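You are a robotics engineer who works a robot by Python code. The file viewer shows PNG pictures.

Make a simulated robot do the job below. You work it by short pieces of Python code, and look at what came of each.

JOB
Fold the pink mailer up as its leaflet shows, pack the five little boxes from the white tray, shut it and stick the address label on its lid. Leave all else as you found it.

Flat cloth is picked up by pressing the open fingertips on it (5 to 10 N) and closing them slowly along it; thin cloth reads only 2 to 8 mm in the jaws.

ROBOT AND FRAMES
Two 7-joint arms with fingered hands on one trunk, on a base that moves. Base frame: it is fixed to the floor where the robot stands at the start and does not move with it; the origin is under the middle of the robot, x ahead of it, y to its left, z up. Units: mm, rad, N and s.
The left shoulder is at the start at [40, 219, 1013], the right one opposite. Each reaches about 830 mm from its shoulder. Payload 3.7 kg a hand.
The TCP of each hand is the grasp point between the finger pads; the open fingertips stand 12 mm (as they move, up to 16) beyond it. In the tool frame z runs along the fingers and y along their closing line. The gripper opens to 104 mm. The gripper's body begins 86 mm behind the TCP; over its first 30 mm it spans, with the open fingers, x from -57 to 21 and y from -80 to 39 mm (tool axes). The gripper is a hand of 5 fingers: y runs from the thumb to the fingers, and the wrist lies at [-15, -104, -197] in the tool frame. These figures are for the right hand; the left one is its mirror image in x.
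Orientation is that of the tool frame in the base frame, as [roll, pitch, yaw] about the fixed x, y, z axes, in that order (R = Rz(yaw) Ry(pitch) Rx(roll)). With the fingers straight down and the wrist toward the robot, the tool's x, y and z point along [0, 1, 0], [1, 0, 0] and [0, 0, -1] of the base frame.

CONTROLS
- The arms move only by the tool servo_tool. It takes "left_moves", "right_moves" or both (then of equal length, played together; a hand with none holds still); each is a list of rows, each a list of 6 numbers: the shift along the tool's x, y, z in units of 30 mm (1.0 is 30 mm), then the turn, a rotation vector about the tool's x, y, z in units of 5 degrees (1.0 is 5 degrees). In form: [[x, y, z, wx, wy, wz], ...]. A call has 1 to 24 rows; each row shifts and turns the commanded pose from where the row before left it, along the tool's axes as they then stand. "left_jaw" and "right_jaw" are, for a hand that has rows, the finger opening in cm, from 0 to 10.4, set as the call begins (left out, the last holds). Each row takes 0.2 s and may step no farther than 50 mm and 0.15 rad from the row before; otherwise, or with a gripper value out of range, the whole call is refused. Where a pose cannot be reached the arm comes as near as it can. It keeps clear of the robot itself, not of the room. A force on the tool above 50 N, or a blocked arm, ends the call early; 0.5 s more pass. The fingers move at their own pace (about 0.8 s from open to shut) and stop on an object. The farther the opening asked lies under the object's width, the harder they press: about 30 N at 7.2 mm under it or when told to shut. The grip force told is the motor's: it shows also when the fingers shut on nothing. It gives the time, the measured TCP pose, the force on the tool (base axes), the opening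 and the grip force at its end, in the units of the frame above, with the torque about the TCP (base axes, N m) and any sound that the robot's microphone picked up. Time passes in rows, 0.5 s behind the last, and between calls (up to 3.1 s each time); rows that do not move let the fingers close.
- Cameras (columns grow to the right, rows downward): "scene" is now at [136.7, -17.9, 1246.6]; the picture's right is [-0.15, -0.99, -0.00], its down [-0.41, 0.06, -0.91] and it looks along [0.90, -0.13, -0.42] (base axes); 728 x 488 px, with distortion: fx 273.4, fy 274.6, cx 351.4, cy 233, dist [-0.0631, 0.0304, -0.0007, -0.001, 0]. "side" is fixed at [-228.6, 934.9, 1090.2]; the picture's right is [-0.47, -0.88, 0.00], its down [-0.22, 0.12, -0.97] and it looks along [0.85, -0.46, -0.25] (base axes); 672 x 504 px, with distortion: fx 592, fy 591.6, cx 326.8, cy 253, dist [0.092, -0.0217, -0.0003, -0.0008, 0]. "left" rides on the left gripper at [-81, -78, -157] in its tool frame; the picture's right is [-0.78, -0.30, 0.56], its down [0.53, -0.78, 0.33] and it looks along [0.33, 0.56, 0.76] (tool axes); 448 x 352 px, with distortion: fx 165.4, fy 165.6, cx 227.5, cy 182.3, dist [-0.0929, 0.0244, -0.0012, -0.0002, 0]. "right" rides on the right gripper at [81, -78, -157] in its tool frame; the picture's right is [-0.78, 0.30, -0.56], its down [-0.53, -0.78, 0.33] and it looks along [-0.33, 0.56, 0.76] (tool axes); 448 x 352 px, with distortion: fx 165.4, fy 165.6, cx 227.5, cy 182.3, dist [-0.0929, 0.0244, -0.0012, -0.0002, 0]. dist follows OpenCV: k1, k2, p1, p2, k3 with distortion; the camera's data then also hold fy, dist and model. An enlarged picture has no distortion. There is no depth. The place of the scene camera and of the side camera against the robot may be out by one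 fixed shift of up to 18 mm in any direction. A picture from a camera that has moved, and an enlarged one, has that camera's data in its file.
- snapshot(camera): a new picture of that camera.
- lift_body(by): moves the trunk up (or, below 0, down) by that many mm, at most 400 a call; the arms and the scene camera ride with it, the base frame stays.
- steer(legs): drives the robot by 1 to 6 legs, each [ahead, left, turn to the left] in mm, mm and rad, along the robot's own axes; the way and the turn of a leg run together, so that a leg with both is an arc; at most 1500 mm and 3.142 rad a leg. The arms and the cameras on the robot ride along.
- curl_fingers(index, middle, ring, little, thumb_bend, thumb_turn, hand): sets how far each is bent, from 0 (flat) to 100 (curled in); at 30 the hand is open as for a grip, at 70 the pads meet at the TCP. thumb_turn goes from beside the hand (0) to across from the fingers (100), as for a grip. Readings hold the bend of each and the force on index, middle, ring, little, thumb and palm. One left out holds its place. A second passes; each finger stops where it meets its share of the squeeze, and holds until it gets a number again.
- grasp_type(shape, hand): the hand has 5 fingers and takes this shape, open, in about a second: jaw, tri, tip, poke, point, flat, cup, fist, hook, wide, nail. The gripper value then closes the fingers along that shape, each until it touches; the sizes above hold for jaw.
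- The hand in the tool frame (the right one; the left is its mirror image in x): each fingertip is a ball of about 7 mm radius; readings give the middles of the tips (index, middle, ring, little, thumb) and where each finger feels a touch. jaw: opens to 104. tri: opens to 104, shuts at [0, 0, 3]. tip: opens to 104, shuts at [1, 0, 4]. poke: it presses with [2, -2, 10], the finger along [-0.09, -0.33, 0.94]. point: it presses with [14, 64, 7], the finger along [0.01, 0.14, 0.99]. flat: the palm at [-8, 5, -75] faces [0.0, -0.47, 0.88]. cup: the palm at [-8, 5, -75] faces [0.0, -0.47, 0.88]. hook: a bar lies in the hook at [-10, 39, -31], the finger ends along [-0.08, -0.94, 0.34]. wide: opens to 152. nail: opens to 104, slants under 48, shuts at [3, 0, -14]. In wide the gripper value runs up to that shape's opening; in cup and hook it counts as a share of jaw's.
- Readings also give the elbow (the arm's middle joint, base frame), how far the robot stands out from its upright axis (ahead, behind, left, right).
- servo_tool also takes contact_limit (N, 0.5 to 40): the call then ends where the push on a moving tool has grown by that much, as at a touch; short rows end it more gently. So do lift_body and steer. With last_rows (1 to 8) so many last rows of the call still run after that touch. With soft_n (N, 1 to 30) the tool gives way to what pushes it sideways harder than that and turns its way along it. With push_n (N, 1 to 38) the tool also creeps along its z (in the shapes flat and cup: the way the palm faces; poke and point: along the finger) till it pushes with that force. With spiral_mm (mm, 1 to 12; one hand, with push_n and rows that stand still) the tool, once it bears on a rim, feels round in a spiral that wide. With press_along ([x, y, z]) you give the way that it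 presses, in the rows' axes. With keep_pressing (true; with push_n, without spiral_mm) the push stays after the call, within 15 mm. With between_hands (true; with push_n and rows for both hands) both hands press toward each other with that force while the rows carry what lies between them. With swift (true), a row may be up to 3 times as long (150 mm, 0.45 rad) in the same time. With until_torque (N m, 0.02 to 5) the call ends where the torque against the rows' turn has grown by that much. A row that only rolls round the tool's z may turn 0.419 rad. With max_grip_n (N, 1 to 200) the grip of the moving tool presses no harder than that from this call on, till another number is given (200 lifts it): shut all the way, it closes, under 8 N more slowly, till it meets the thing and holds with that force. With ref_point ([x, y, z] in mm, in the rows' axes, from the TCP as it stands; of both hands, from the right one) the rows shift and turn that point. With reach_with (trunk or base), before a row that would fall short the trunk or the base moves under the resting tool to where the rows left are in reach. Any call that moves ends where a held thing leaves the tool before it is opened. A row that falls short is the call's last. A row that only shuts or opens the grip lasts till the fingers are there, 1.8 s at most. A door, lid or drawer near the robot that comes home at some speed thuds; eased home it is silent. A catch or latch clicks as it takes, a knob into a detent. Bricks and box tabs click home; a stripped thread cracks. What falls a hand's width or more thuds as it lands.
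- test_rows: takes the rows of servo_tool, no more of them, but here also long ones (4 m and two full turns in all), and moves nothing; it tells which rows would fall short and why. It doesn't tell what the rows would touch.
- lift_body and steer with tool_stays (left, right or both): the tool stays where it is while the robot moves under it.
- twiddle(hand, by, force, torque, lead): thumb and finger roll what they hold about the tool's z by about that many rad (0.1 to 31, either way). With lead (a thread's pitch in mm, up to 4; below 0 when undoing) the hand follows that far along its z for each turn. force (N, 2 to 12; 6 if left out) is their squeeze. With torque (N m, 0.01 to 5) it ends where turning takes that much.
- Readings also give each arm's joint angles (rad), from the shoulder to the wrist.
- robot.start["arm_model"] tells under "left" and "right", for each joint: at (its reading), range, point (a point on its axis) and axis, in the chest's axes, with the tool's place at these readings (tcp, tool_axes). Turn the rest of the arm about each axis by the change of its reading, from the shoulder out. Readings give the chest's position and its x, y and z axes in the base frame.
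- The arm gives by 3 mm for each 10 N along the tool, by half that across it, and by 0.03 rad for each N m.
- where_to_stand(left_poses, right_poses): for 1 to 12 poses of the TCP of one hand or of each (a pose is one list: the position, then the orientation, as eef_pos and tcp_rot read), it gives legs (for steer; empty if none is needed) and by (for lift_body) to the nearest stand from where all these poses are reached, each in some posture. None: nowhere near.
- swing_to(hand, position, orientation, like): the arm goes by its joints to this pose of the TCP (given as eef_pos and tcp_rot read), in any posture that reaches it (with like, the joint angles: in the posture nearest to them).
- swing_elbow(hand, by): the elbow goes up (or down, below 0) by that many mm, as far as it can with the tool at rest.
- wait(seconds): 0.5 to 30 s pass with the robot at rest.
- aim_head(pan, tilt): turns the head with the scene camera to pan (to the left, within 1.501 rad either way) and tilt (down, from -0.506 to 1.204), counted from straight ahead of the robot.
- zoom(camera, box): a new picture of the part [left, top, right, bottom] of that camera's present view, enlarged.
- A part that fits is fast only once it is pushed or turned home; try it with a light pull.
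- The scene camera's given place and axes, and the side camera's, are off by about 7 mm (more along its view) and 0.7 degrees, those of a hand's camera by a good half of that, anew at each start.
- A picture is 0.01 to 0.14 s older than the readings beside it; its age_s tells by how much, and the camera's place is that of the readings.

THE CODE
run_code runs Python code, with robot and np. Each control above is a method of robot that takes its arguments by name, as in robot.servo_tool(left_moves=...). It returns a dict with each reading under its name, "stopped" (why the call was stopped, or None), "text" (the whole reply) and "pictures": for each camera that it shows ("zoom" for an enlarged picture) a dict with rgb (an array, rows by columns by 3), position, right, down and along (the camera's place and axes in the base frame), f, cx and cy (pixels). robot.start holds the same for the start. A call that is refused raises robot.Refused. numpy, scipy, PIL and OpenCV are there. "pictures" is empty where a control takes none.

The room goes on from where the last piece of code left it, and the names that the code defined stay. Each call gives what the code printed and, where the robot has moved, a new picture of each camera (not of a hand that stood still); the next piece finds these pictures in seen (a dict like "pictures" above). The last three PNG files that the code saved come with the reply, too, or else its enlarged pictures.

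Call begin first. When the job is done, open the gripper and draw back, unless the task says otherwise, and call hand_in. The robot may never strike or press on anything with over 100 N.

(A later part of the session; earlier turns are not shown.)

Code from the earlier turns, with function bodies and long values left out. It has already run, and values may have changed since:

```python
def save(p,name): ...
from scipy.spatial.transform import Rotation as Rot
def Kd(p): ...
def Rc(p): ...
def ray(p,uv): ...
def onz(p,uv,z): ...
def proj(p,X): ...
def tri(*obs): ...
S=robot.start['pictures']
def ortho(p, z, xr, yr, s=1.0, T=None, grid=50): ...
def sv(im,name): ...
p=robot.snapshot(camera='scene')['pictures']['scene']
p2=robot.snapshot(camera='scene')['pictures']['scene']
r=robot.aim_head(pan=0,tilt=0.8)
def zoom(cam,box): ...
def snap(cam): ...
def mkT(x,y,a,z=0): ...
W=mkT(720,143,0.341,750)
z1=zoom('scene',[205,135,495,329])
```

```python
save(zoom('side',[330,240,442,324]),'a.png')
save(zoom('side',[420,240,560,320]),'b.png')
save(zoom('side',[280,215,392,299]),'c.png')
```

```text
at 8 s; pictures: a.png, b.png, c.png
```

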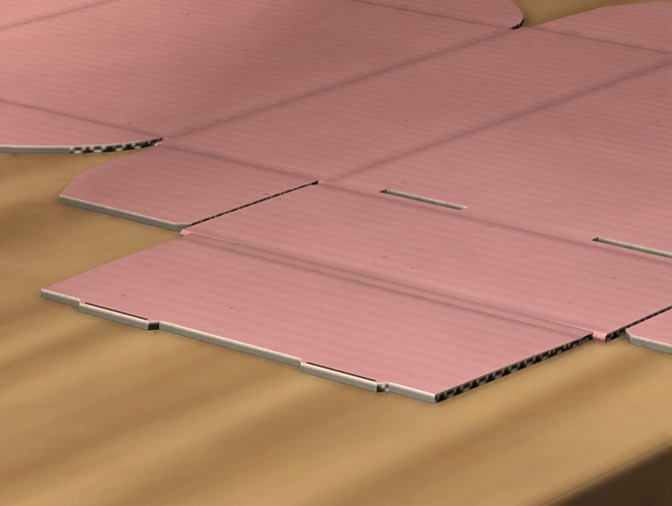

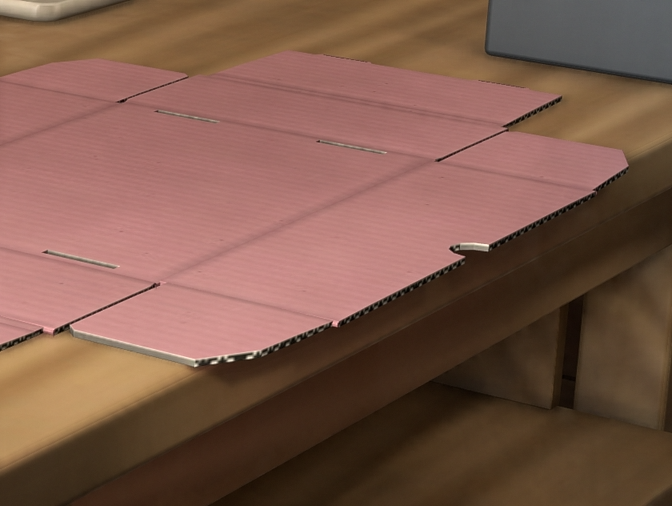

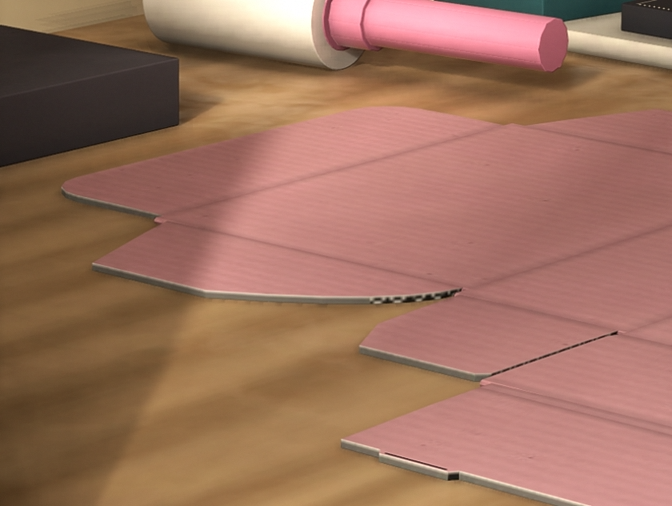

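```python
lib = r'''
import numpy as np, cv2
from scipy.spatial.transform import Rotation as Rot
from scipy.optimize import least_squares
AM=robot.start['arm_model']
ST={}
def upd(r):
    for k,v in r.items():
        if k not in('pictures',): ST[k]=v
    return r
def pose_b(h):
    T=np.eye(4);T[:3,:3]=Rot.from_euler('xyz',ST[h+'_tcp_rot']).as_matrix();T[:3,3]=ST[h+'_eef_pos'];return T
def pose(h): return np.linalg.inv(W)@pose_b(h)
def chest():
    T=np.eye(4);T[:3,:3]=np.array(ST['chest axes']).T;T[:3,3]=ST['chest position'];return T
_AMc={}
for h in('left','right'):
    m=AM[h];T0=np.eye(4);M=np.array(m['tool_axes']).T;u,s,vt=np.linalg.svd(M);T0[:3,:3]=u@vt;T0[:3,3]=m['tcp']
    ax=np.array(m['axis']);ax=ax/np.linalg.norm(ax,axis=1)[:,None]
    _AMc[h]=(np.array(m['at']),np.array(m['point']),ax,T0,np.array(m['range']))
def _rot(a,t):
    K=np.array([[0,-a[2],a[1]],[a[2],0,-a[0]],[-a[1],a[0],0]]);return np.eye(3)+np.sin(t)*K+(1-np.cos(t))*K@K
def fk(h,q,full=False):
    at,pt,ax,T0,rg=_AMc[h];R=np.eye(3);t=np.zeros(3);P=[];A=[]
    for i in range(7):
        P.append(R@pt[i]+t);A.append(R@ax[i])
        Ri=_rot(ax[i],q[i]-at[i]);t=R@(pt[i]-Ri@pt[i])+t;R=R@Ri
    T=np.eye(4);T[:3,:3]=R;T[:3,3]=t;T=T@T0
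    return (T,np.array(P),np.array(A)) if full else T
def ik(h,Tw,q0,C=None,it=80,center=0.0):
    C=chest() if C is None else C
    Tc=np.linalg.inv(C)@W@Tw; rg=_AMc[h][4]; q=np.array(q0,float); lo=rg[:,0]+0.03;hi=rg[:,1]-0.03
    for k in range(it):
        T,P,A=fk(h,q,True)
        e=np.r_[(Tc[:3,3]-T[:3,3])/300,Rot.from_matrix(Tc[:3,:3]@T[:3,:3].T).as_rotvec()]
        if np.linalg.norm(e)<1e-4 and (center==0 or k>30): break
        J=np.r_[np.cross(A,T[:3,3]-P).T/300,A.T]
        free=np.ones(7,bool)
        for _ in range(3):
            Jf=J*free;Ji=Jf.T@np.linalg.inv(Jf@Jf.T+1e-3*np.eye(6));dq=Ji@e
            if center and k<30:
                x=(q-rg.mean(1))/((rg[:,1]-rg[:,0])/2);g=-center*x**5*free;dq+=g-Ji@(Jf@g)
            bad=((q<=lo+1e-6)&(dq<0))|((q>=hi-1e-6)&(dq>0))
            if not bad.any(): break
            free&=~bad
        n=np.abs(dq).max()
        if n>0.3: dq*=0.3/n
        q=np.clip(q+dq,lo,hi)
    T,P,A=fk(h,q,True)
    return q,np.linalg.norm(Tc[:3,3]-T[:3,3]),np.degrees(np.linalg.norm(Rot.from_matrix(Tc[:3,:3]@T[:3,:3].T).as_rotvec()))
def armpts(h,q,C=None):
    C=chest() if C is None else C
    T,P,A=fk(h,q,True);M=np.linalg.inv(W)@C
    return P@M[:3,:3].T+M[:3,3]
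def mk(p,R):
    T=np.eye(4);T[:3,:3]=R;T[:3,3]=p;return T
RD=np.array([[0,1,0],[1,0,0],[0,0,-1.]])
def Rx(d): return Rot.from_euler('x',d,degrees=True).as_matrix()
def Ry(d): return Rot.from_euler('y',d,degrees=True).as_matrix()
def Rz(d): return Rot.from_euler('z',d,degrees=True).as_matrix()
def ap(T,p): return np.asarray(p,float)@T[:3,:3].T+T[:3,3]
def tips(h): return ap(pose(h),np.array(ST[h+'_fingertips']))
def force(h): return W[:3,:3].T@np.array(ST[h+'_contact_force'])
def rep(h=None):
    print('t',ST['time'],'stopped:',ST.get('stopped'))
    for s in([h] if h else['left','right']):
        T=pose(s)
        print(' ',s,'pos',T[:3,3].round(1),'F',force(s).round(1),'w',ST[s+'_width'],'ff',ST[s+'_finger forces'],'q',np.round(ST[s+'_joint angles'],2))
'''
exec(lib)
r=upd(robot.wait(seconds=0.5))
for h in('left','right'):
    print(np.linalg.inv(W)@chest()@fk(h,ST[h+'_joint angles'])); print(pose(h)); print(armpts(h,ST[h+'_joint angles']))
print(np.linalg.inv(W)@chest())
SH={}
for s in ['tri','tip','nail','poke','point','flat','cup','fist','hook','wide','jaw']:
    r=upd(robot.grasp_type(shape=s,hand='right'))
    SH[s]=(r['right_bend'],r['right_fingertips']); print(s,r['right_bend'],r['right_fingertips'],r['right_width'],r['right_eef_pos'])
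    if s in('nail','poke','point','flat','hook'):
        globals()['im_'+s]=zoom('scene',[490,20,690,200])['rgb']
sv(np.vstack([np.hstack([im_nail,im_poke]),np.hstack([im_point,im_flat])]),'a.png')
```

```text
[[  0.     1.    -0.   -56.5 ]
 [  1.    -0.     0.   131.59]
 [  0.    -0.    -1.   292.61]
 [  0.     0.     0.     1.  ]]
[[  0.     1.    -0.   -55.8 ]
 [  1.    -0.     0.   131.32]
 [  0.    -0.    -1.   290.8 ]
 [  0.     0.     0.     1.  ]]
[[-484.54  147.7   262.93]
 [-484.44  216.2   262.87]
 [-410.78  272.91  283.61]
 [-231.02  390.55  342.95]
 [-196.86  317.59  394.88]
 [-160.59  146.52  490.  ]
 [-127.54  146.54  446.08]]
[[   0.      1.     -0.    -52.11]
 [   1.     -0.      0.   -279.93]
 [   0.     -0.     -1.    269.43]
 [   0.      0.      0.      1.  ]]
[[   0.      1.     -0.    -50.75]
 [   1.     -0.      0.   -280.26]
 [   0.     -0.     -1.    268.3 ]
 [   0.      0.      0.      1.  ]]
[[-485.   -153.49  262.85]
 [-485.1  -221.99  262.91]
 [-427.18 -297.41  258.56]
 [-280.45 -465.23  262.48]
 [-230.48 -419.29  330.19]
 [-156.47 -294.84  466.8 ]
 [-123.4  -294.84  422.8 ]]
[[   1.      0.      0.   -523.17]
 [  -0.      1.     -0.     -3.43]
 [  -0.      0.      1.    262.3 ]
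 [   0.      0.      0.      1.  ]]
tri [31.0, 30.0, 94.0, 93.0, 30.0, 97.0] [[9.0, 58.1, 2.7], [-8.7, 59.5, 4.2], [-24.1, -6.7, -53.6], [-36.3, -9.4, -56.6], [-0.4, -58.7, 2.4]] 102.2 [765.9, -138.1, 1018.3]
tip [31.0, 92.0, 95.0, 96.0, 30.0, 97.0] [[0.3, 57.5, 3.7], [-9.4, -3.0, -45.4], [-25.2, -7.1, -55.1], [-35.6, -7.7, -60.4], [-0.7, -60.1, 2.3]] 102.5 [765.9, -138.1, 1018.3]
nail [31.0, 93.0, 95.0, 96.0, 30.0, 97.0] [[0.3, 57.5, 3.7], [-9.3, -2.7, -47.3], [-25.2, -7.1, -55.1], [-37.7, -8.1, -60.8], [-0.7, -60.1, 2.3]] 102.3 [766.0, -138.1, 1018.3]
poke [69.0, 90.0, 92.0, 92.0, 100.0, 90.0] [[2.1, 2.7, 4.0], [-9.0, -3.8, -42.2], [-25.1, -6.8, -50.3], [-38.2, -7.9, -56.0], [12.8, -0.1, -35.6]] 0.1 [765.8, -138.1, 1018.3]
point [28.0, 97.0, 98.0, 97.0, 99.0, 61.0] [[13.3, 64.7, -1.2], [-10.5, -8.0, -53.5], [-25.4, -10.1, -60.0], [-37.2, -11.0, -62.3], [17.9, 35.2, -29.2]] 96.0 [765.8, -138.1, 1018.3]
flat [1.0, 5.0, 8.0, 14.0, 33.0, 17.0] [[12.4, 94.9, -22.9], [-11.0, 99.1, -13.3], [-30.6, 89.0, -15.0], [-56.0, 67.4, -27.9], [40.6, 55.7, -47.0]] 96.0 [766.1, -138.1, 1018.2]
cup [0.0, 0.0, 0.0, 0.0, 33.0, 12.0] [[19.2, 99.2, -29.3], [-9.4, 110.3, -23.6], [-37.8, 98.1, -24.7], [-63.4, 75.7, -39.0], [50.3, 43.3, -35.7]] 59.9 [765.9, -138.1, 1018.3]
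fist [99.0, 96.0, 97.0, 96.0, 89.0, 65.0] [[5.9, -5.2, -55.9], [-10.0, -8.0, -52.0], [-25.5, -9.0, -57.6], [-37.1, -10.9, -60.9], [20.2, 20.1, -20.2]] 0.0 [765.8, -138.1, 1018.3]
hook [57.0, 50.0, 56.0, 64.0, 77.0, 14.0] [[8.9, 33.6, -16.4], [-11.0, 38.8, -7.7], [-28.7, 32.3, -15.0], [-47.3, 24.4, -28.8], [50.3, 48.5, -43.3]] 40.0 [765.9, -138.1, 1018.3]
wide [15.0, 17.0, 18.0, 3.0, 0.0, 80.0] [[6.4, 81.3, -13.5], [-10.7, 81.9, -13.2], [-27.7, 76.4, -13.4], [-45.7, 73.4, -33.8], [5.4, -79.6, -12.0]] 127.9 [765.9, -138.0, 1018.3]
jaw [30.0, 29.0, 27.0, 28.0, 27.0, 96.0] [[6.0, 59.2, 1.8], [-11.4, 61.2, 3.2], [-28.1, 64.1, -1.2], [-44.2, 60.1, -21.0], [0.2, -60.3, 0.8]] 101.2 [766.0, -138.1, 1018.3]
at 21 s; pictures: scene, side, a.png
```

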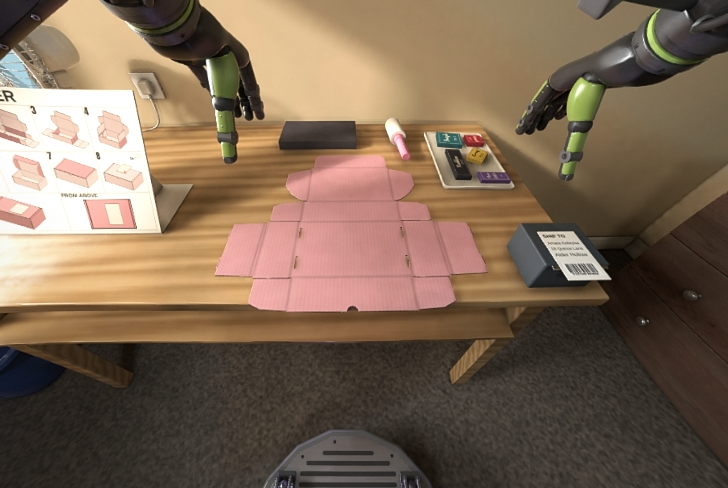

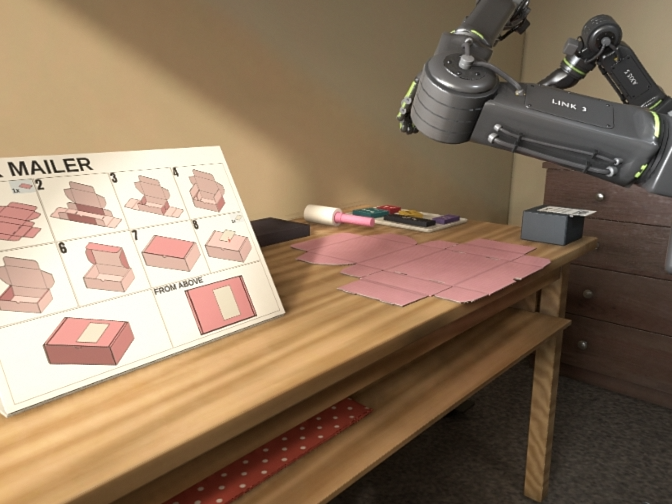

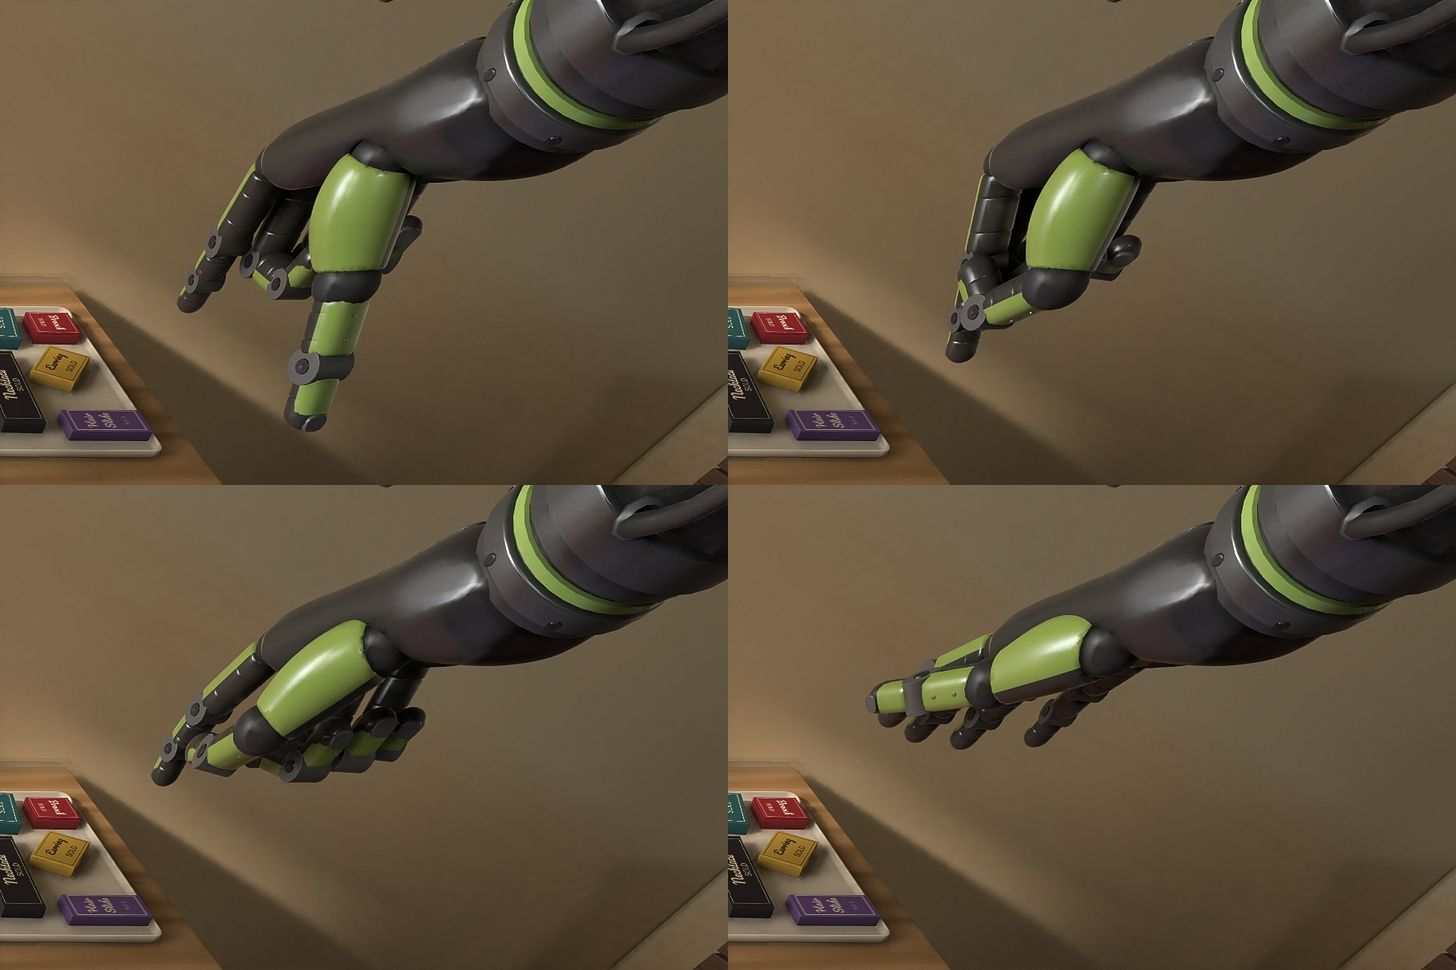

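```python
lib2 = r'''
CMD={}
def sync(h=None):
    for s in([h] if h else['left','right']): CMD[s]=pose(s)
def interp(A,B,s,ref=None):
    rv=Rot.from_matrix(A[:3,:3].T@B[:3,:3]).as_rotvec()
    R=A[:3,:3]@Rot.from_rotvec(rv*s).as_matrix()
    ref=np.zeros(3) if ref is None else np.asarray(ref,float)
    p=ap(A,ref)*(1-s)+ap(B,ref)*s
    return mk(p-R@ref,R)
def nsteps(A,B,step,astep):
    return max(1,int(np.ceil(max(np.linalg.norm(A[:3,3]-B[:3,3])/step,np.linalg.norm(Rot.from_matrix(A[:3,:3].T@B[:3,:3]).as_rotvec())/astep)-1e-6)))
def torows(A,Ts):
    rows=[]
    for B in Ts:
        D=np.linalg.inv(A)@B
        rows.append([float(x) for x in np.r_[D[:3,3]/30,np.degrees(Rot.from_matrix(D[:3,:3]).as_rotvec())/5]]);A=B
    return rows
def aslist(x):
    if x is None: return None
    return [x] if isinstance(x,np.ndarray) and x.ndim==2 else list(x)
def dense(paths,step,astep,ref=None):
    hs=list(paths);n=len(paths[hs[0]]);out={h:[] for h in hs};cur={h:CMD[h] for h in hs}
    for i in range(n):
        k=max(nsteps(cur[h],paths[h][i],step,astep) for h in hs)
        for h in hs:
            out[h]+=[interp(cur[h],paths[h][i],(j+1)/k,ref) for j in range(k)];cur[h]=paths[h][i]
    return out
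LOG=[]
def go(left=None,right=None,step=30,astep=0.11,ref=None,lj=None,rj=None,hold=0,quiet=False,**kw):
    paths={h:aslist(p) for h,p in(('left',left),('right',right)) if p is not None}
    D=dense(paths,step,astep,ref)
    for h in D: D[h]+=[D[h][-1]]*hold
    n=len(next(iter(D.values())))
    nch=int(np.ceil(n/24));sz=int(np.ceil(n/nch))
    for i in range(0,n,sz):
        a=dict(kw)
        for h in D: a[h+'_moves']=torows(CMD[h],D[h][i:i+sz])
        if lj is not None: a['left_jaw']=lj/10
        if rj is not None: a['right_jaw']=rj/10
        r=upd(robot.servo_tool(**a));LOG.append(r['text'])
        for h in D: CMD[h]=D[h][i:i+sz][-1]
        if r['stopped'] or 'push_n' in kw or 'soft_n' in kw:
            for h in D: sync(h)
        extra=[l for l in r['text'].split('\n') if not l.startswith(('left_','right_','time','trunk travel','robot x','stands out','chest','head pan','at '))]
        if extra and not quiet: print('  >>',' | '.join(extra))
        if r['stopped']: break
    for h in D:
        P=pose(h);e=P[:3,3]-CMD[h][:3,3];ea=np.degrees(np.linalg.norm(Rot.from_matrix(P[:3,:3].T@CMD[h][:3,:3]).as_rotvec()))
        if (np.linalg.norm(e)>2.5 or ea>1.5) and not quiet: print('  dev',h,e.round(1),round(ea,1))
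    return r
def test(left=None,right=None):
    paths={h:aslist(p) for h,p in(('left',left),('right',right)) if p is not None}
    r=robot.test_rows(**{h+'_moves':torows(CMD[h],paths[h]) for h in paths});print('test:',r['text']);return r
def sh(T,d):
    T=T.copy();T[:3,3]+=d;return T
def at(p,R,ref): return mk(np.asarray(p,float)-R@np.asarray(ref,float),R)
def shape(h,s): return upd(robot.grasp_type(shape=s,hand=h))
def curl(h,**k): return upd(robot.curl_fingers(hand=h,**k))
def lift(by,**k):
    r=upd(robot.lift_body(by=by,**k));sync();return r
def swing(h,T,like=None):
    B=W@T;a=dict(hand=h,position=[float(x) for x in B[:3,3]],orientation=[float(x) for x in Rot.from_matrix(B[:3,:3]).as_euler('xyz')])
    if like is not None: a['like']=[float(x) for x in like]
    r=upd(robot.swing_to(**a));sync(h);return r
def head(p,t): return upd(robot.aim_head(pan=p,tilt=t))
def Wb(p): return ap(W,p)
def bW(p): return ap(np.linalg.inv(W),p)
'''
exec(lib2)
upd(robot.wait(seconds=0.5)); sync()
lift(80); rep()
T=mk([-50,-60,260],Rz(90)@RD)
TL=mk([-50,260,300],RD)
print(ik('right',T,ST['right_joint angles']))
test(left=TL,right=T)
```

```text
t 23.5 stopped: None
  left pos [-54.5 129.8 369.7] F [ 0.3 -0.   0.2] w 103.5 ff [0.1, 0.0, 0.1, 0.1, 0.0, 0.0] q [ 1.85  0.64 -1.14  1.84 -1.8   1.84 -2.04]
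  right pos [ -50.1 -281.   347.7] F [ 0.9 -0.   0.5] w 97.0 ff [0.0, 0.0, 0.0, 0.0, 0.0, 0.0] q [ 1.51  0.92 -0.74  1.87 -1.91  1.9  -2.42]
(array([ 1.16,  0.66, -0.7 ,  1.86, -1.59,  1.55, -2.97]), np.float64(58.10051694465028), np.float64(37.53629143535128))
test: right hand would fall short: row 1 (row 1: joint 7 at its end (1 is at the shoulder); short by 109.0 mm and 0.733 rad; another posture of the arm reaches the last pose; with reach_with the robot looks for a place from which the rows are in reach)
left fingertips at the last pose, as now bent (base frame): [[641.0, 386.0, 1050.0], [636.0, 402.0, 1049.0], [632.0, 418.0, 1053.0], [624.0, 432.0, 1072.0], [529.0, 352.0, 1050.0]]
right fingertips at the last pose, as now bent (base frame): [[665.0, 123.0, 1009.0], [681.0, 130.0, 1008.0], [697.0, 136.0, 1012.0], [712.0, 138.0, 1031.0], [711.0, 15.0, 1009.0]]
at 24 s; pictures: scene, right, left, side
```

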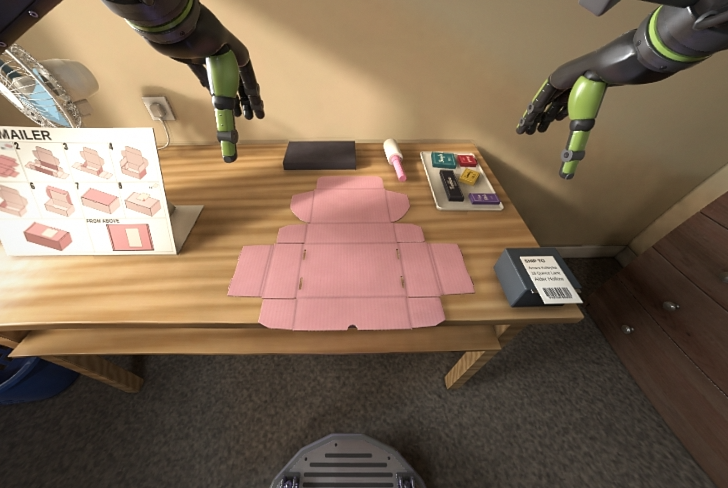

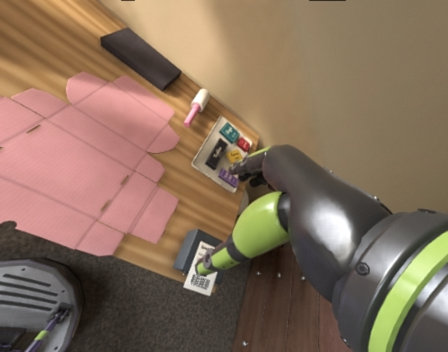

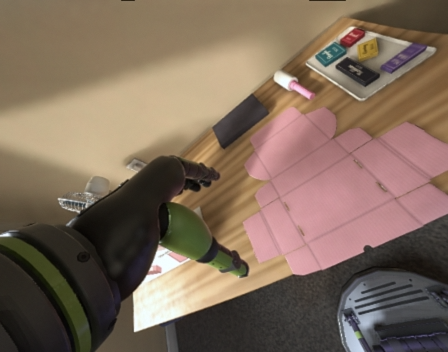

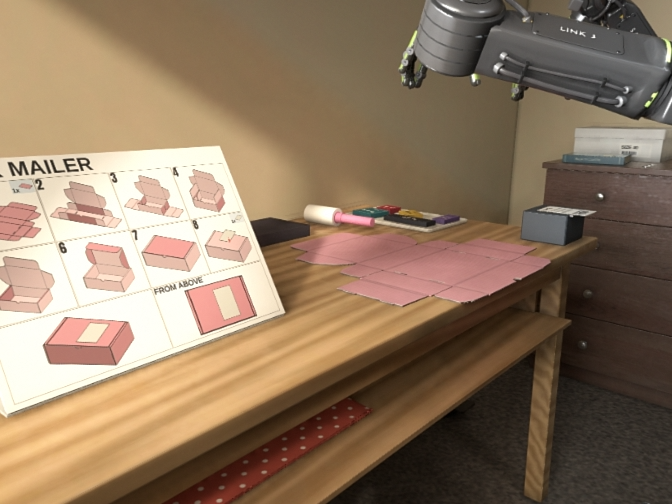

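```python
def flip(q):
    q=np.array(q,float);q[4]+=np.pi if q[4]<0 else -np.pi;q[5]*=-1;q[6]+=np.pi if q[6]<0 else -np.pi;return q
T=mk([-60,-200,280],Rz(45)@RD)
q,e,ea=ik('right',T,flip(ST['right_joint angles']),center=0.1);print(q,e,ea,armpts('right',q)[[3,5]])
try:
    r=swing('right',T,q);rep('right')
except robot.Refused as ex: print(ex)
```

```text
[ 1.42  0.95 -0.9   1.88  1.58 -1.48  0.12] 2.171367083242127e-05 4.896956363099164e-06 [[-287.89 -472.09  322.84]
 [-123.37 -284.42  477.3 ]]
t 31.9 stopped: None
  right pos [ -59.3 -200.4  280.2] F [0.1 0.2 0.6] w 97.0 ff [0.0, 0.1, 0.0, 0.1, 0.0, 0.0] q [ 1.4   0.95 -0.88  1.89  1.56 -1.48  0.12]
at 32 s; pictures: scene, right, side
```

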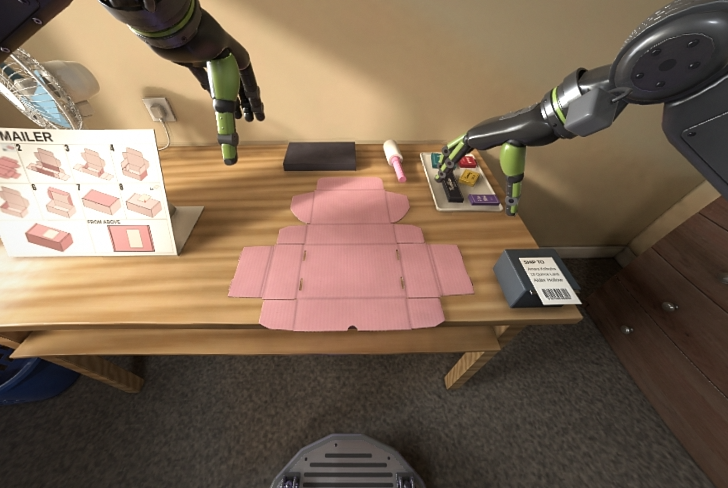

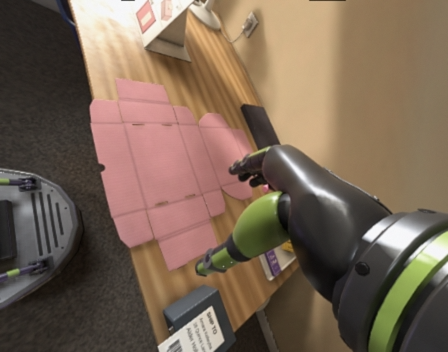

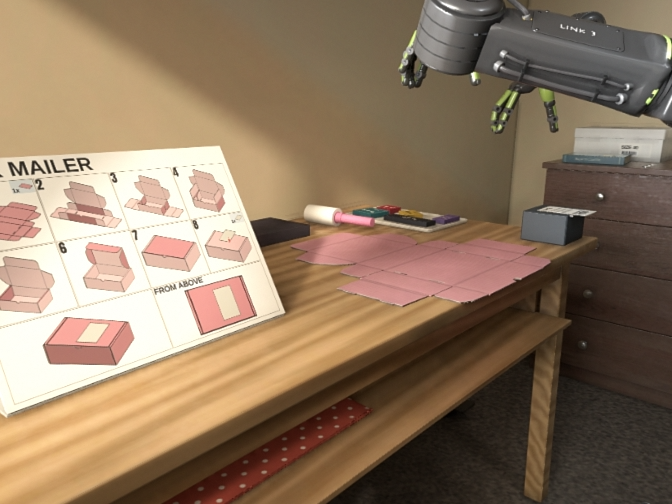

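```python
T=mk([-80,170,330],Rz(-45)@RD)
q,e,ea=ik('left',T,flip(ST['left_joint angles']),center=0.1);print(q,e,ea,armpts('left',q)[[3,5]])
try:
    r=swing('left',T,q);rep('left')
except robot.Refused as ex: print(ex)
go(left=mk([-80,260,280],Rz(-45)@RD)); rep()
p=snap('scene'); print(bW(p['position']))
```

```text
[ 1.7   0.94 -1.1   1.9   1.7  -1.45  0.23] 1.5674229594958323e-05 3.5133253707162504e-06 [[-286.64  463.45  379.31]
 [-143.15  254.49  527.23]]
t 40.4 stopped: None
  left pos [-79.  171.  329.5] F [ 0.5 -0.3 -0.5] w 103.5 ff [0.0, 0.0, 0.0, 0.0, 0.0, 0.0] q [ 1.68  0.94 -1.06  1.9   1.69 -1.48  0.23]
  >> left joints allow a turn about the tool's z of: [2.618, -3.316]
  dev left [-3.9 -2.3  0.6] 0.1
t 41.9 stopped: None
  left pos [-83.9 257.7 280.6] F [-0.4 -0.4  0.3] w 103.5 ff [0.0, 0.1, 0.0, 0.1, 0.0, 0.0] q [ 1.5   1.2  -1.02  1.92  1.74 -1.4  -0.03]
  right pos [ -58.9 -200.4  280.5] F [ 0.8 -0.4 -0.1] w 97.0 ff [0.0, 0.0, 0.1, 0.0, 0.0, 0.0] q [ 1.4   0.94 -0.87  1.89  1.56 -1.5   0.12]
[-403.99   -3.07  536.1 ]
at 42 s; pictures: scene, left, side
```

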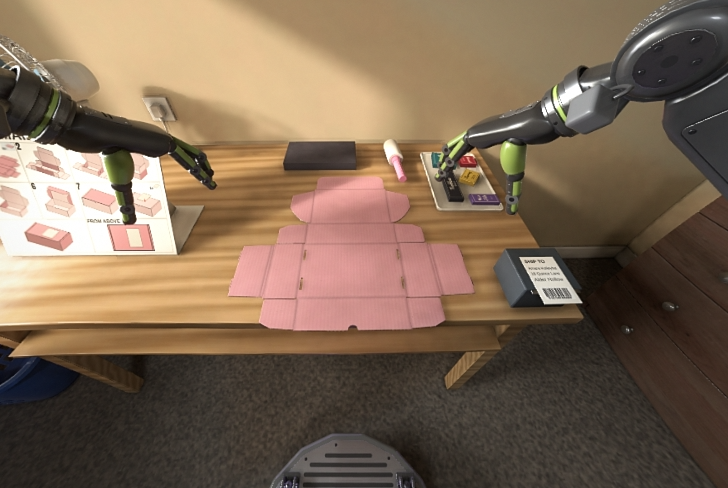

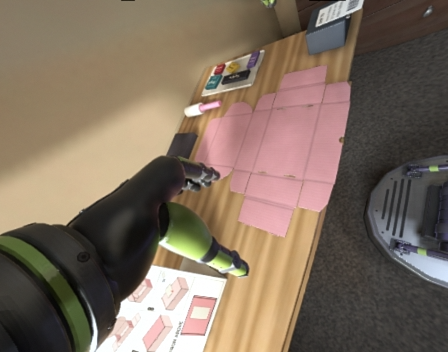

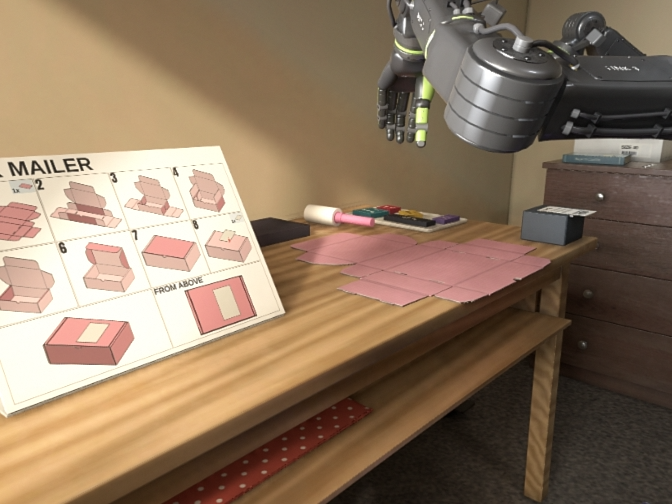

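```python
r=upd(robot.wait(seconds=1)); rep('left')
T=mk([-130,0,310],Ry(35)@Rz(90)@RD)
print(T,ik('right',T,ST['right_joint angles']))
test(right=T)
```

```text
t 45.3 stopped: None
  left pos [-84.2 258.  281. ] F [-0.3 -0.1  0.9] w 103.5 ff [0.0, 0.0, 0.1, 0.0, 0.1, 0.0] q [ 1.51  1.2  -1.02  1.92  1.74 -1.4  -0.03]
[[  -0.82    0.     -0.57 -130.  ]
 [   0.      1.      0.      0.  ]
 [   0.57   -0.     -0.82  310.  ]
 [   0.      0.      0.      1.  ]] (array([ 1.46,  0.28, -0.94,  1.3 ,  2.11, -1.74, -0.14]), np.float64(0.02319717264920331), np.float64(0.0015524626297018086))
test: every row is in reach
right fingertips at the last pose, as now bent (base frame): [[572.0, 152.0, 1062.0], [584.0, 158.0, 1051.0], [599.0, 164.0, 1044.0], [622.0, 169.0, 1051.0], [616.0, 44.0, 1059.0]]
at 46 s; pictures: scene, side
```

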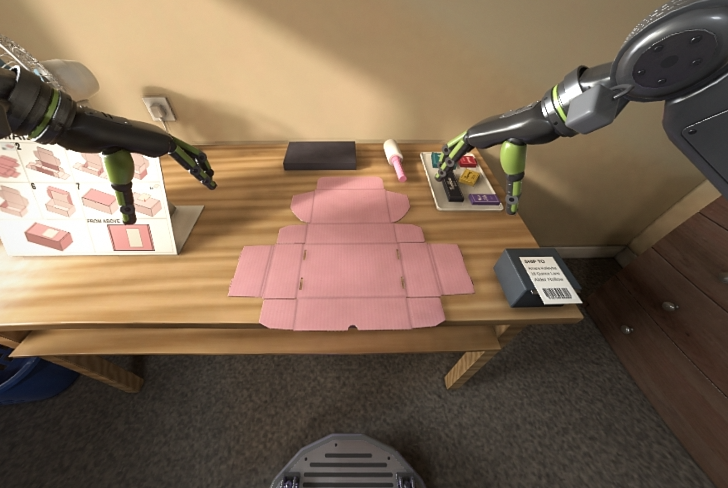

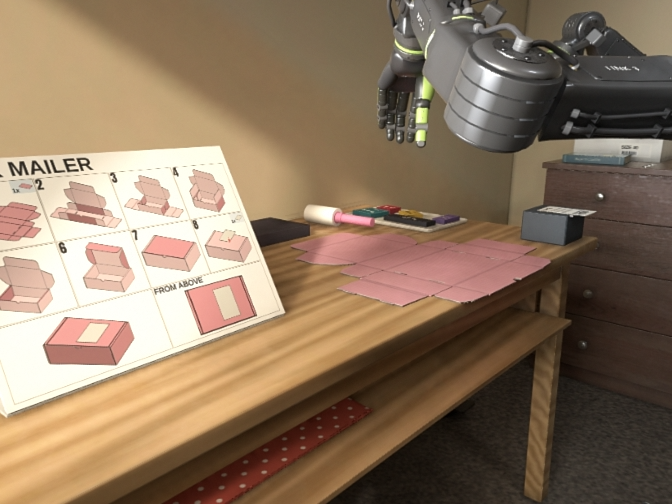

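```python
def goto(left=None,right=None,tol=0.8,**kw):
    # free-air move with correction on the measured pose
    hs=[h for h,p in(('left',left),('right',right)) if p is not None]
    for h in hs: sync(h)
    kw.setdefault('quiet',True)
    r=go(left,right,**kw)
    if r['stopped']: print('STOP',r['stopped']); return r
    tg={h:aslist(p)[-1] for h,p in(('left',left),('right',right)) if p is not None}
    for i in range(2):
        er=max(np.linalg.norm(pose(h)[:3,3]-tg[h][:3,3]) for h in hs)
        if er<tol: break
        if er>12: print('far off',er,[l for l in r['text'].split('\n') if 'short' in l]); break
        for h in hs: sync(h)
        r=go(quiet=True,**tg)
    for h in hs: sync(h)
    return r
goto(right=T); rep('right')
head(0,0.6)
def handview(h,s=3,xr=(-110,120),zr=(-150,30),x0=0):
    Tb=pose_b(h);p0=snap('scene')
    c=proj(p0,ap(Tb,[[x0,xr[0],zr[0]],[x0,xr[1],zr[0]],[x0,xr[0],zr[1]],[x0,xr[1],zr[1]]]))
    z=zoom('scene',[max(0,c[:,0].min()),max(0,c[:,1].min()),min(727,c[:,0].max()),min(487,c[:,1].max())])
    # local frame: X=-tool z (up), Y=tool y, Z=tool x
    M=np.eye(4);M[:3,:3]=np.array([[0,0,1],[0,1,0],[-1,0,0]])
    im=ortho(z,x0,(-zr[1],-zr[0]),xr,s,T=Tb@M,grid=20)
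    for t in ST[h+'_fingertips']:
        cv2.circle(im,(int((xr[1]-t[1])*s),int((t[2]-zr[0])*s)),int(7*s),(255,0,0),1)
    return im
ims=[handview('right')]
shape('right','nail'); go(right=CMD['right'],rj=46,hold=4,quiet=True); print(ST['right_fingertips'],ST['right_width'],ST['right_bend']); ims.append(handview('right'))
go(right=CMD['right'],rj=20,hold=4,quiet=True); print(ST['right_fingertips'],ST['right_width'],ST['right_bend']); ims.append(handview('right'))
shape('right','poke'); ims.append(handview('right'))
sv(np.vstack([np.hstack(ims[:2]),np.hstack(ims[2:])]),'a.png')
```

```text
t 52.0 stopped: None
  right pos [-130.2    0.2  310.3] F [-0.   0.5  0.2] w 97.0 ff [0.1, 0.0, 0.0, 0.0, 0.0, 0.0] q [ 1.43  0.27 -0.91  1.32  2.08 -1.75 -0.13]
[[1.4, 29.7, -13.9], [-8.9, -3.5, -46.6], [-25.3, -7.2, -56.0], [-36.9, -8.1, -62.1], [1.0, -30.7, -14.4]] 44.6 [61.0, 93.0, 95.0, 96.0, 40.0, 100.0]
[[3.3, 17.2, -14.2], [-8.9, -3.5, -46.6], [-25.3, -7.2, -56.0], [-36.9, -8.1, -62.1], [2.5, -17.7, -15.5]] 19.9 [72.0, 93.0, 95.0, 96.0, 50.0, 100.0]
at 62 s; pictures: scene, right, side, a.png
```

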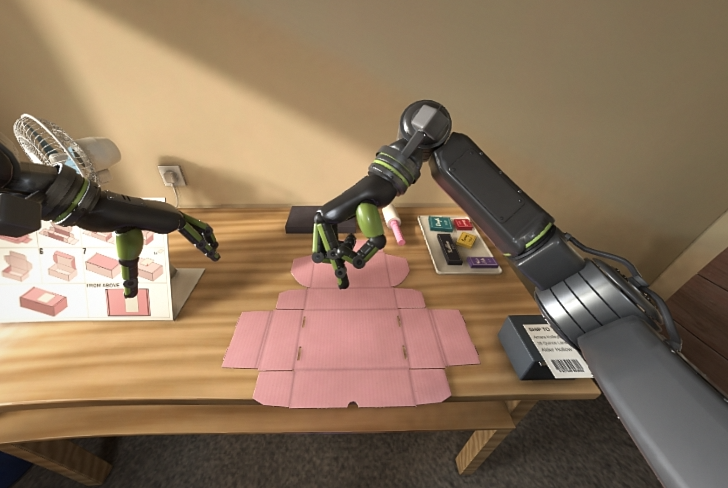

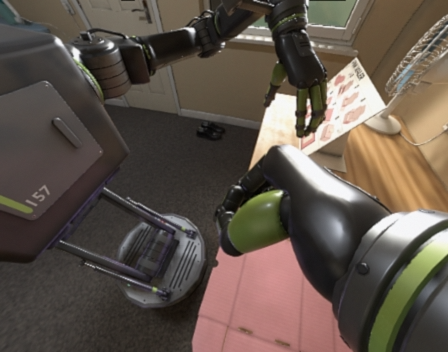

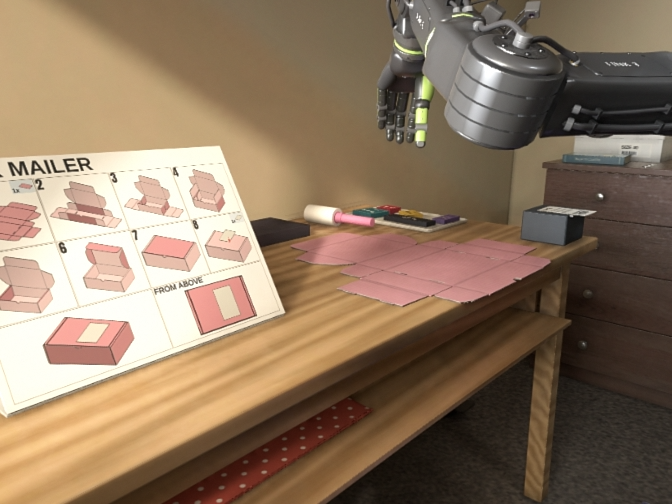

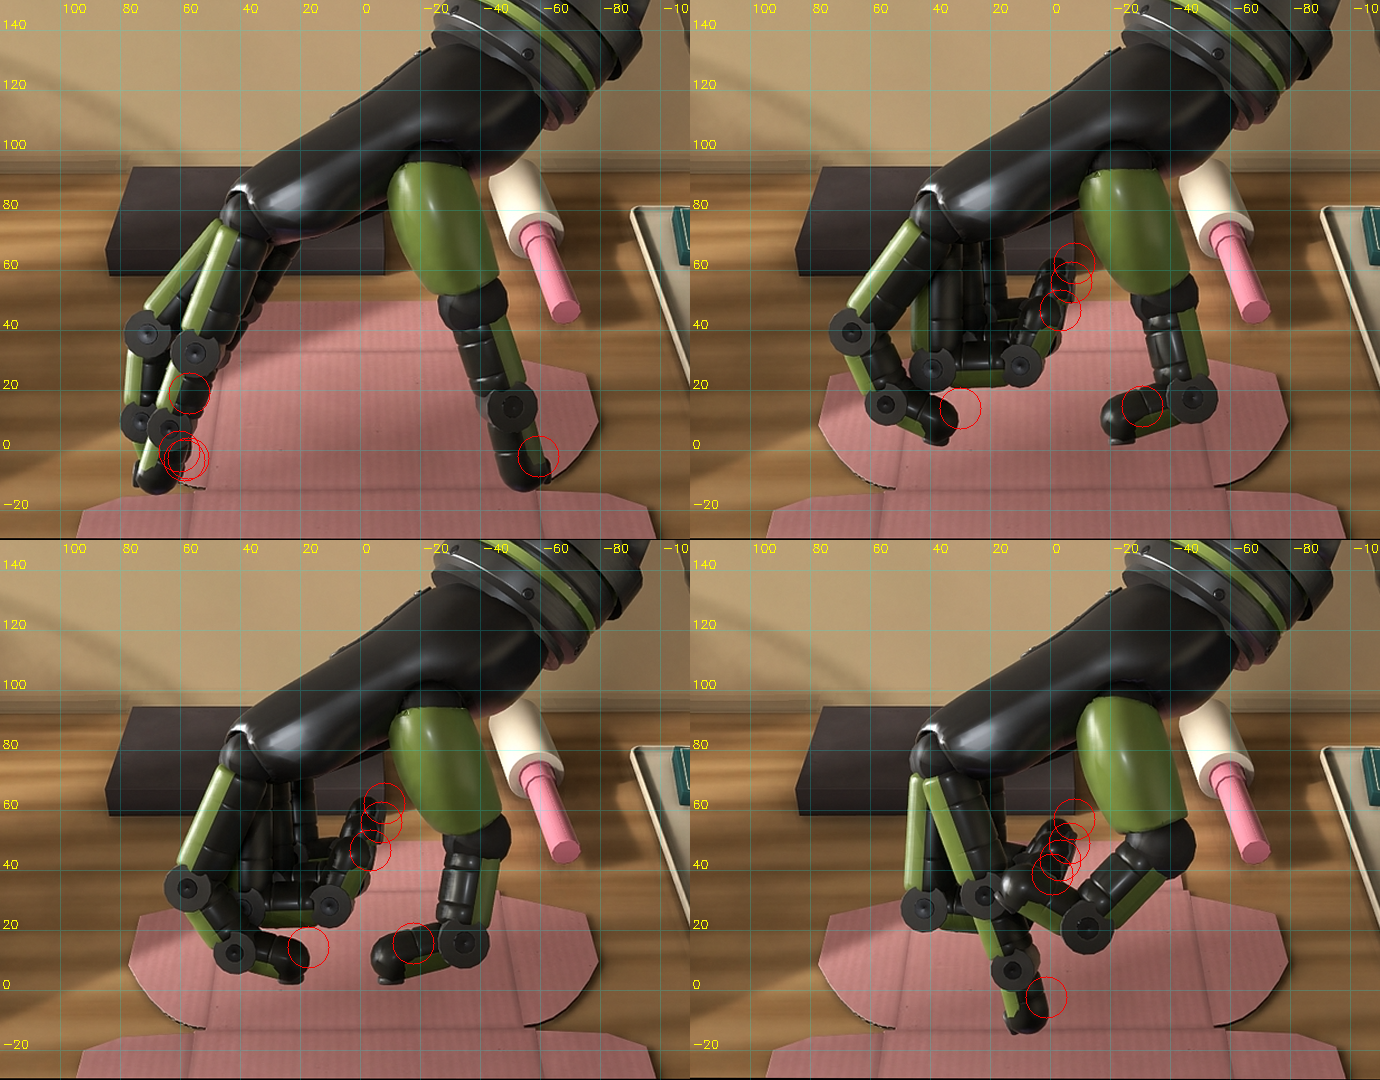

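```python
head(0,0.85)
RR=Ry(15)@Rz(75)@RD
tipR=np.array(ST['right_fingertips'][0]);print(tipR)
CAL=[]
pts=[(-120,-100,120),(-120,-150,25),(-120,20,25),(-100,120,120),(-60,150,25),(60,100,25),(60,0,150),(110,-20,25),(110,-170,25),(30,-250,130),(0,-100,25)]
for P in pts:
    T=at(P,RR,tipR)
    q,e,ea=ik('right',T,ST['right_joint angles'])
    if e>1: print('skip',P,e); continue
    goto(right=T,tol=3)
    upd(robot.wait(seconds=0.5))
    X=ap(pose_b('right'),ST['right_fingertips'][0]); d={'X':X,'T':pose_b('right')}
    for cam,hw in(('scene',(30,20)),('side',(40,30))):
        p=snap(cam);c=proj(p,X)[0]
        if hw[0]<c[0]<p['rgb'].shape[1]-hw[0] and hw[1]<c[1]<p['rgb'].shape[0]-hw[1]:
            d[cam]=zoom(cam,[c[0]-hw[0],c[1]-hw[1],c[0]+hw[0],c[1]+hw[1]])
    CAL.append(d); print(P,bW(X),ST['chest position'])
def crop(p,X,half=22,n=264):
    c=proj(p,X)[0];s=p['f']/np.linalg.norm(X-p['position']);k=n/(2*half*s)
    M=np.array([[k,0,n/2-k*c[0]],[0,k,n/2-k*c[1]]]);return cv2.warpAffine(p['rgb'],M,(n,n),flags=cv2.INTER_CUBIC),M
def mont(ims,nc):
    ims=list(ims)+[np.zeros_like(ims[0])]*((-len(ims))%nc)
    return np.vstack([np.hstack(ims[i:i+nc]) for i in range(0,len(ims),nc)])
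for cam,fn in(('scene','a.png'),('side','b.png')):
    ims=[]
    for d in CAL:
        if cam in d:
            im,M=crop(d[cam],d['X']);cv2.circle(im,(132,132),42,(255,0,0),1);ims.append(im)
    sv(mont(ims,4),fn)
```

```text
[ 3.2 -0.2  3.5]
(-120, -100, 120) [-119.29 -100.17  118.82] [227.4, -35.6, 1095.2]
(-120, -150, 25) [-119.92 -148.89   24.33] [227.3, -35.9, 1095.2]
(-120, 20, 25) [-119.53   17.9    24.64] [228.1, -34.8, 1096.7]
(-100, 120, 120) [-97.59 120.69 118.94] [227.0, -32.2, 1096.4]
(-60, 150, 25) [-61.31 150.86  25.44] [227.0, -32.0, 1095.0]
skip (60, 100, 25) 27.231989250649928
(60, 0, 150) [ 59.32   1.56 148.91] [228.4, -32.4, 1096.3]
skip (110, -20, 25) 42.84319505748816
skip (110, -170, 25) 39.75741737780563
(30, -250, 130) [  31.05 -250.32  131.63] [228.6, -35.4, 1097.1]
(0, -100, 25) [ -0.8  -99.03  23.64] [228.3, -33.8, 1096.4]
at 84 s; pictures: scene, right, side, a.png, b.png
```

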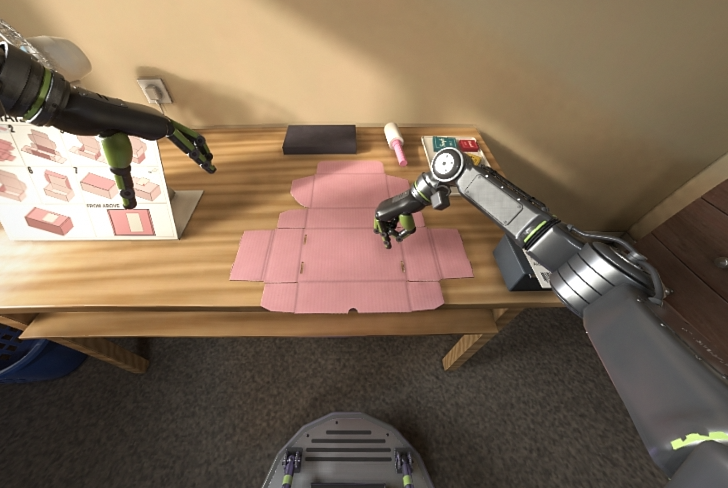

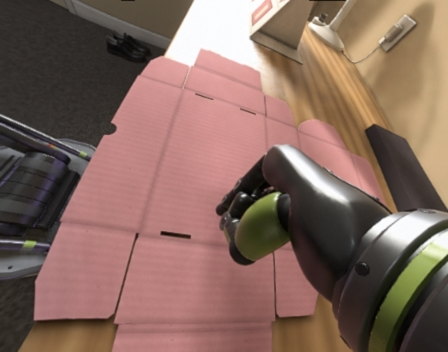

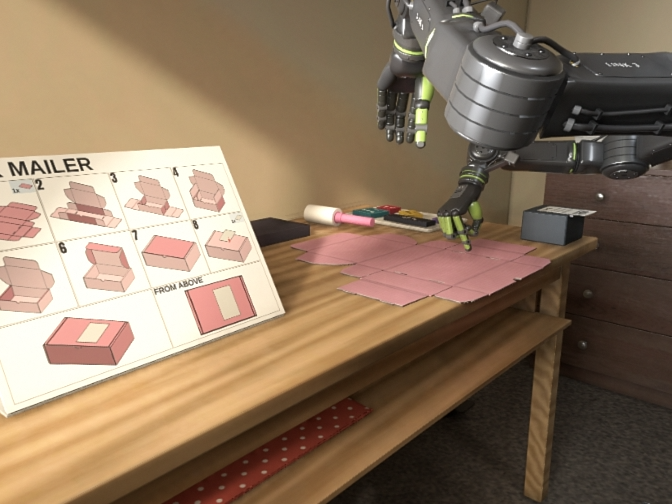

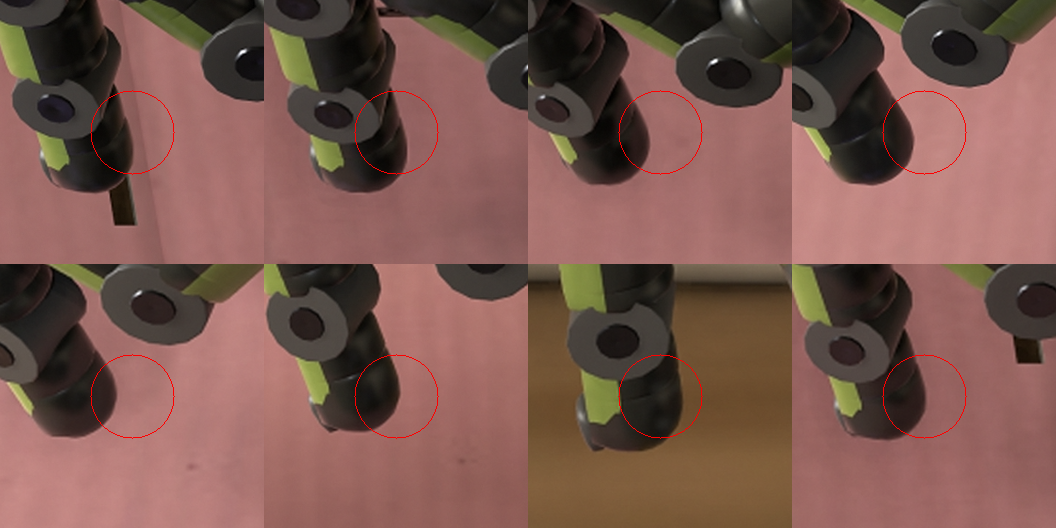

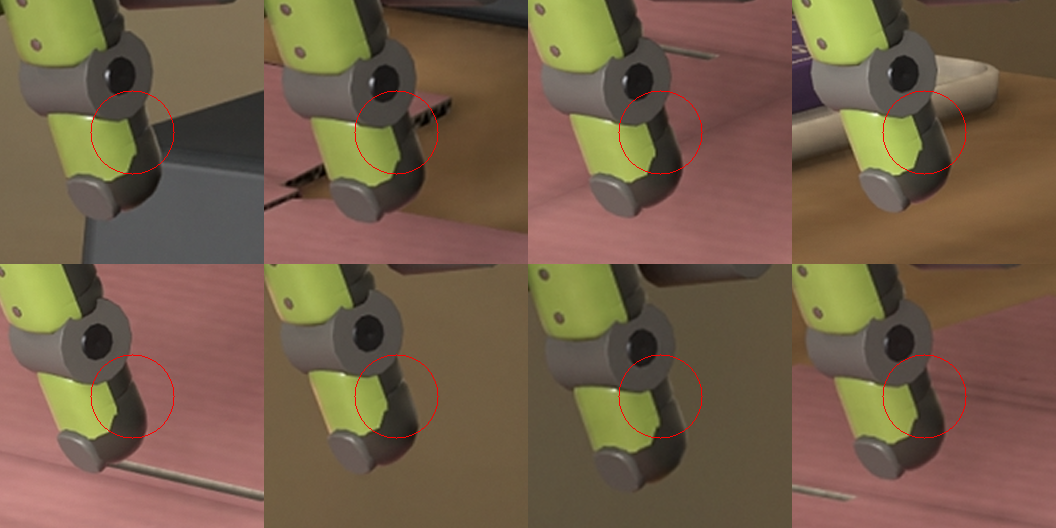

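```python
def touch(h,d,lim=2,step=2,**kw):
    sync(h)
    r=go(**{h:sh(CMD[h],d)},step=step,contact_limit=lim,quiet=True,**kw)
    return r
goto(right=at((-20,-60,18),RR,tipR))
r=touch('right',[0,0,-14],lim=2,step=1); print(r['text']); print(tips('right')[0])
```

```text
time: 88.3
left_eef_pos: [554.8, 358.9, 1030.3]
left_tcp_rot: [3.141, -0.001, 1.126]
left_contact_force: [-0.8, -0.2, 0.8]
left_wrist_torque: [-0.01, -0.01, 0.0]
left_width: 103.5
left_finger_force: 0.1
left_shape: jaw
left_bend: [30.0, 30.0, 30.0, 30.0, 30.0, 97.0]
left_finger forces: [0.0, 0.0, 0.0, 0.0, 0.1, 0.1]
left_fingertips: [[-5.6, 57.9, 3.0], [10.7, 58.5, 4.0], [28.5, 61.2, 0.5], [42.3, 56.6, -18.6], [-0.4, -58.4, 2.2]]
left_joint angles: [1.491, 1.203, -1.023, 1.925, 1.738, -1.377, -0.033]
left_elbow: [215.4, 500.6, 1097.6]
right_eef_pos: [726.4, 79.4, 762.1]
right_tcp_rot: [-3.068, -0.256, -3.063]
right_contact_force: [-0.2, 0.8, 0.1]
right_wrist_torque: [0.02, 0.0, 0.0]
right_width: 0.3
right_finger_force: 0.2
right_shape: poke
right_bend: [71.0, 93.0, 95.0, 96.0, 100.0, 100.0]
right_finger forces: [0.4, 0.1, 0.0, 0.0, 0.1, 0.0]
right_fingertips: [[1.7, -0.5, 2.7], [-8.8, -3.1, -47.0], [-25.0, -6.7, -54.9], [-36.8, -9.1, -61.9], [6.8, -3.3, -41.3]]
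right_touch: [[-3.0, 2.2, 9.5], -, -, -, -]
right_joint angles: [1.079, 0.412, -1.145, 1.18, 1.62, -1.267, -0.649]
right_elbow: [626.9, -242.1, 964.3]
right joints allow a turn about the tool's z of: [3.142, -0.698]
trunk travel left (down, up): [-336.0, 136.0]
robot x, y, heading: [226.3, -40.9, 0.341]
stands out: [602.0, 381.0, 583.0, 406.0]
chest position: [227.8, -33.5, 1097.8]
chest axes: [[0.9429, 0.333, -0.0019], [-0.333, 0.9429, -0.0011], [0.0014, 0.0017, 1.0]]
head pan, tilt: [0.0, 0.85]
stopped in row 12 (right hand): the force on the tool changed by as much as was asked; the commanded pose now lies on the row's line, as far along as the tool got
[-17.66 -62.15   9.96]
at 88 s; pictures: scene, right, side
```

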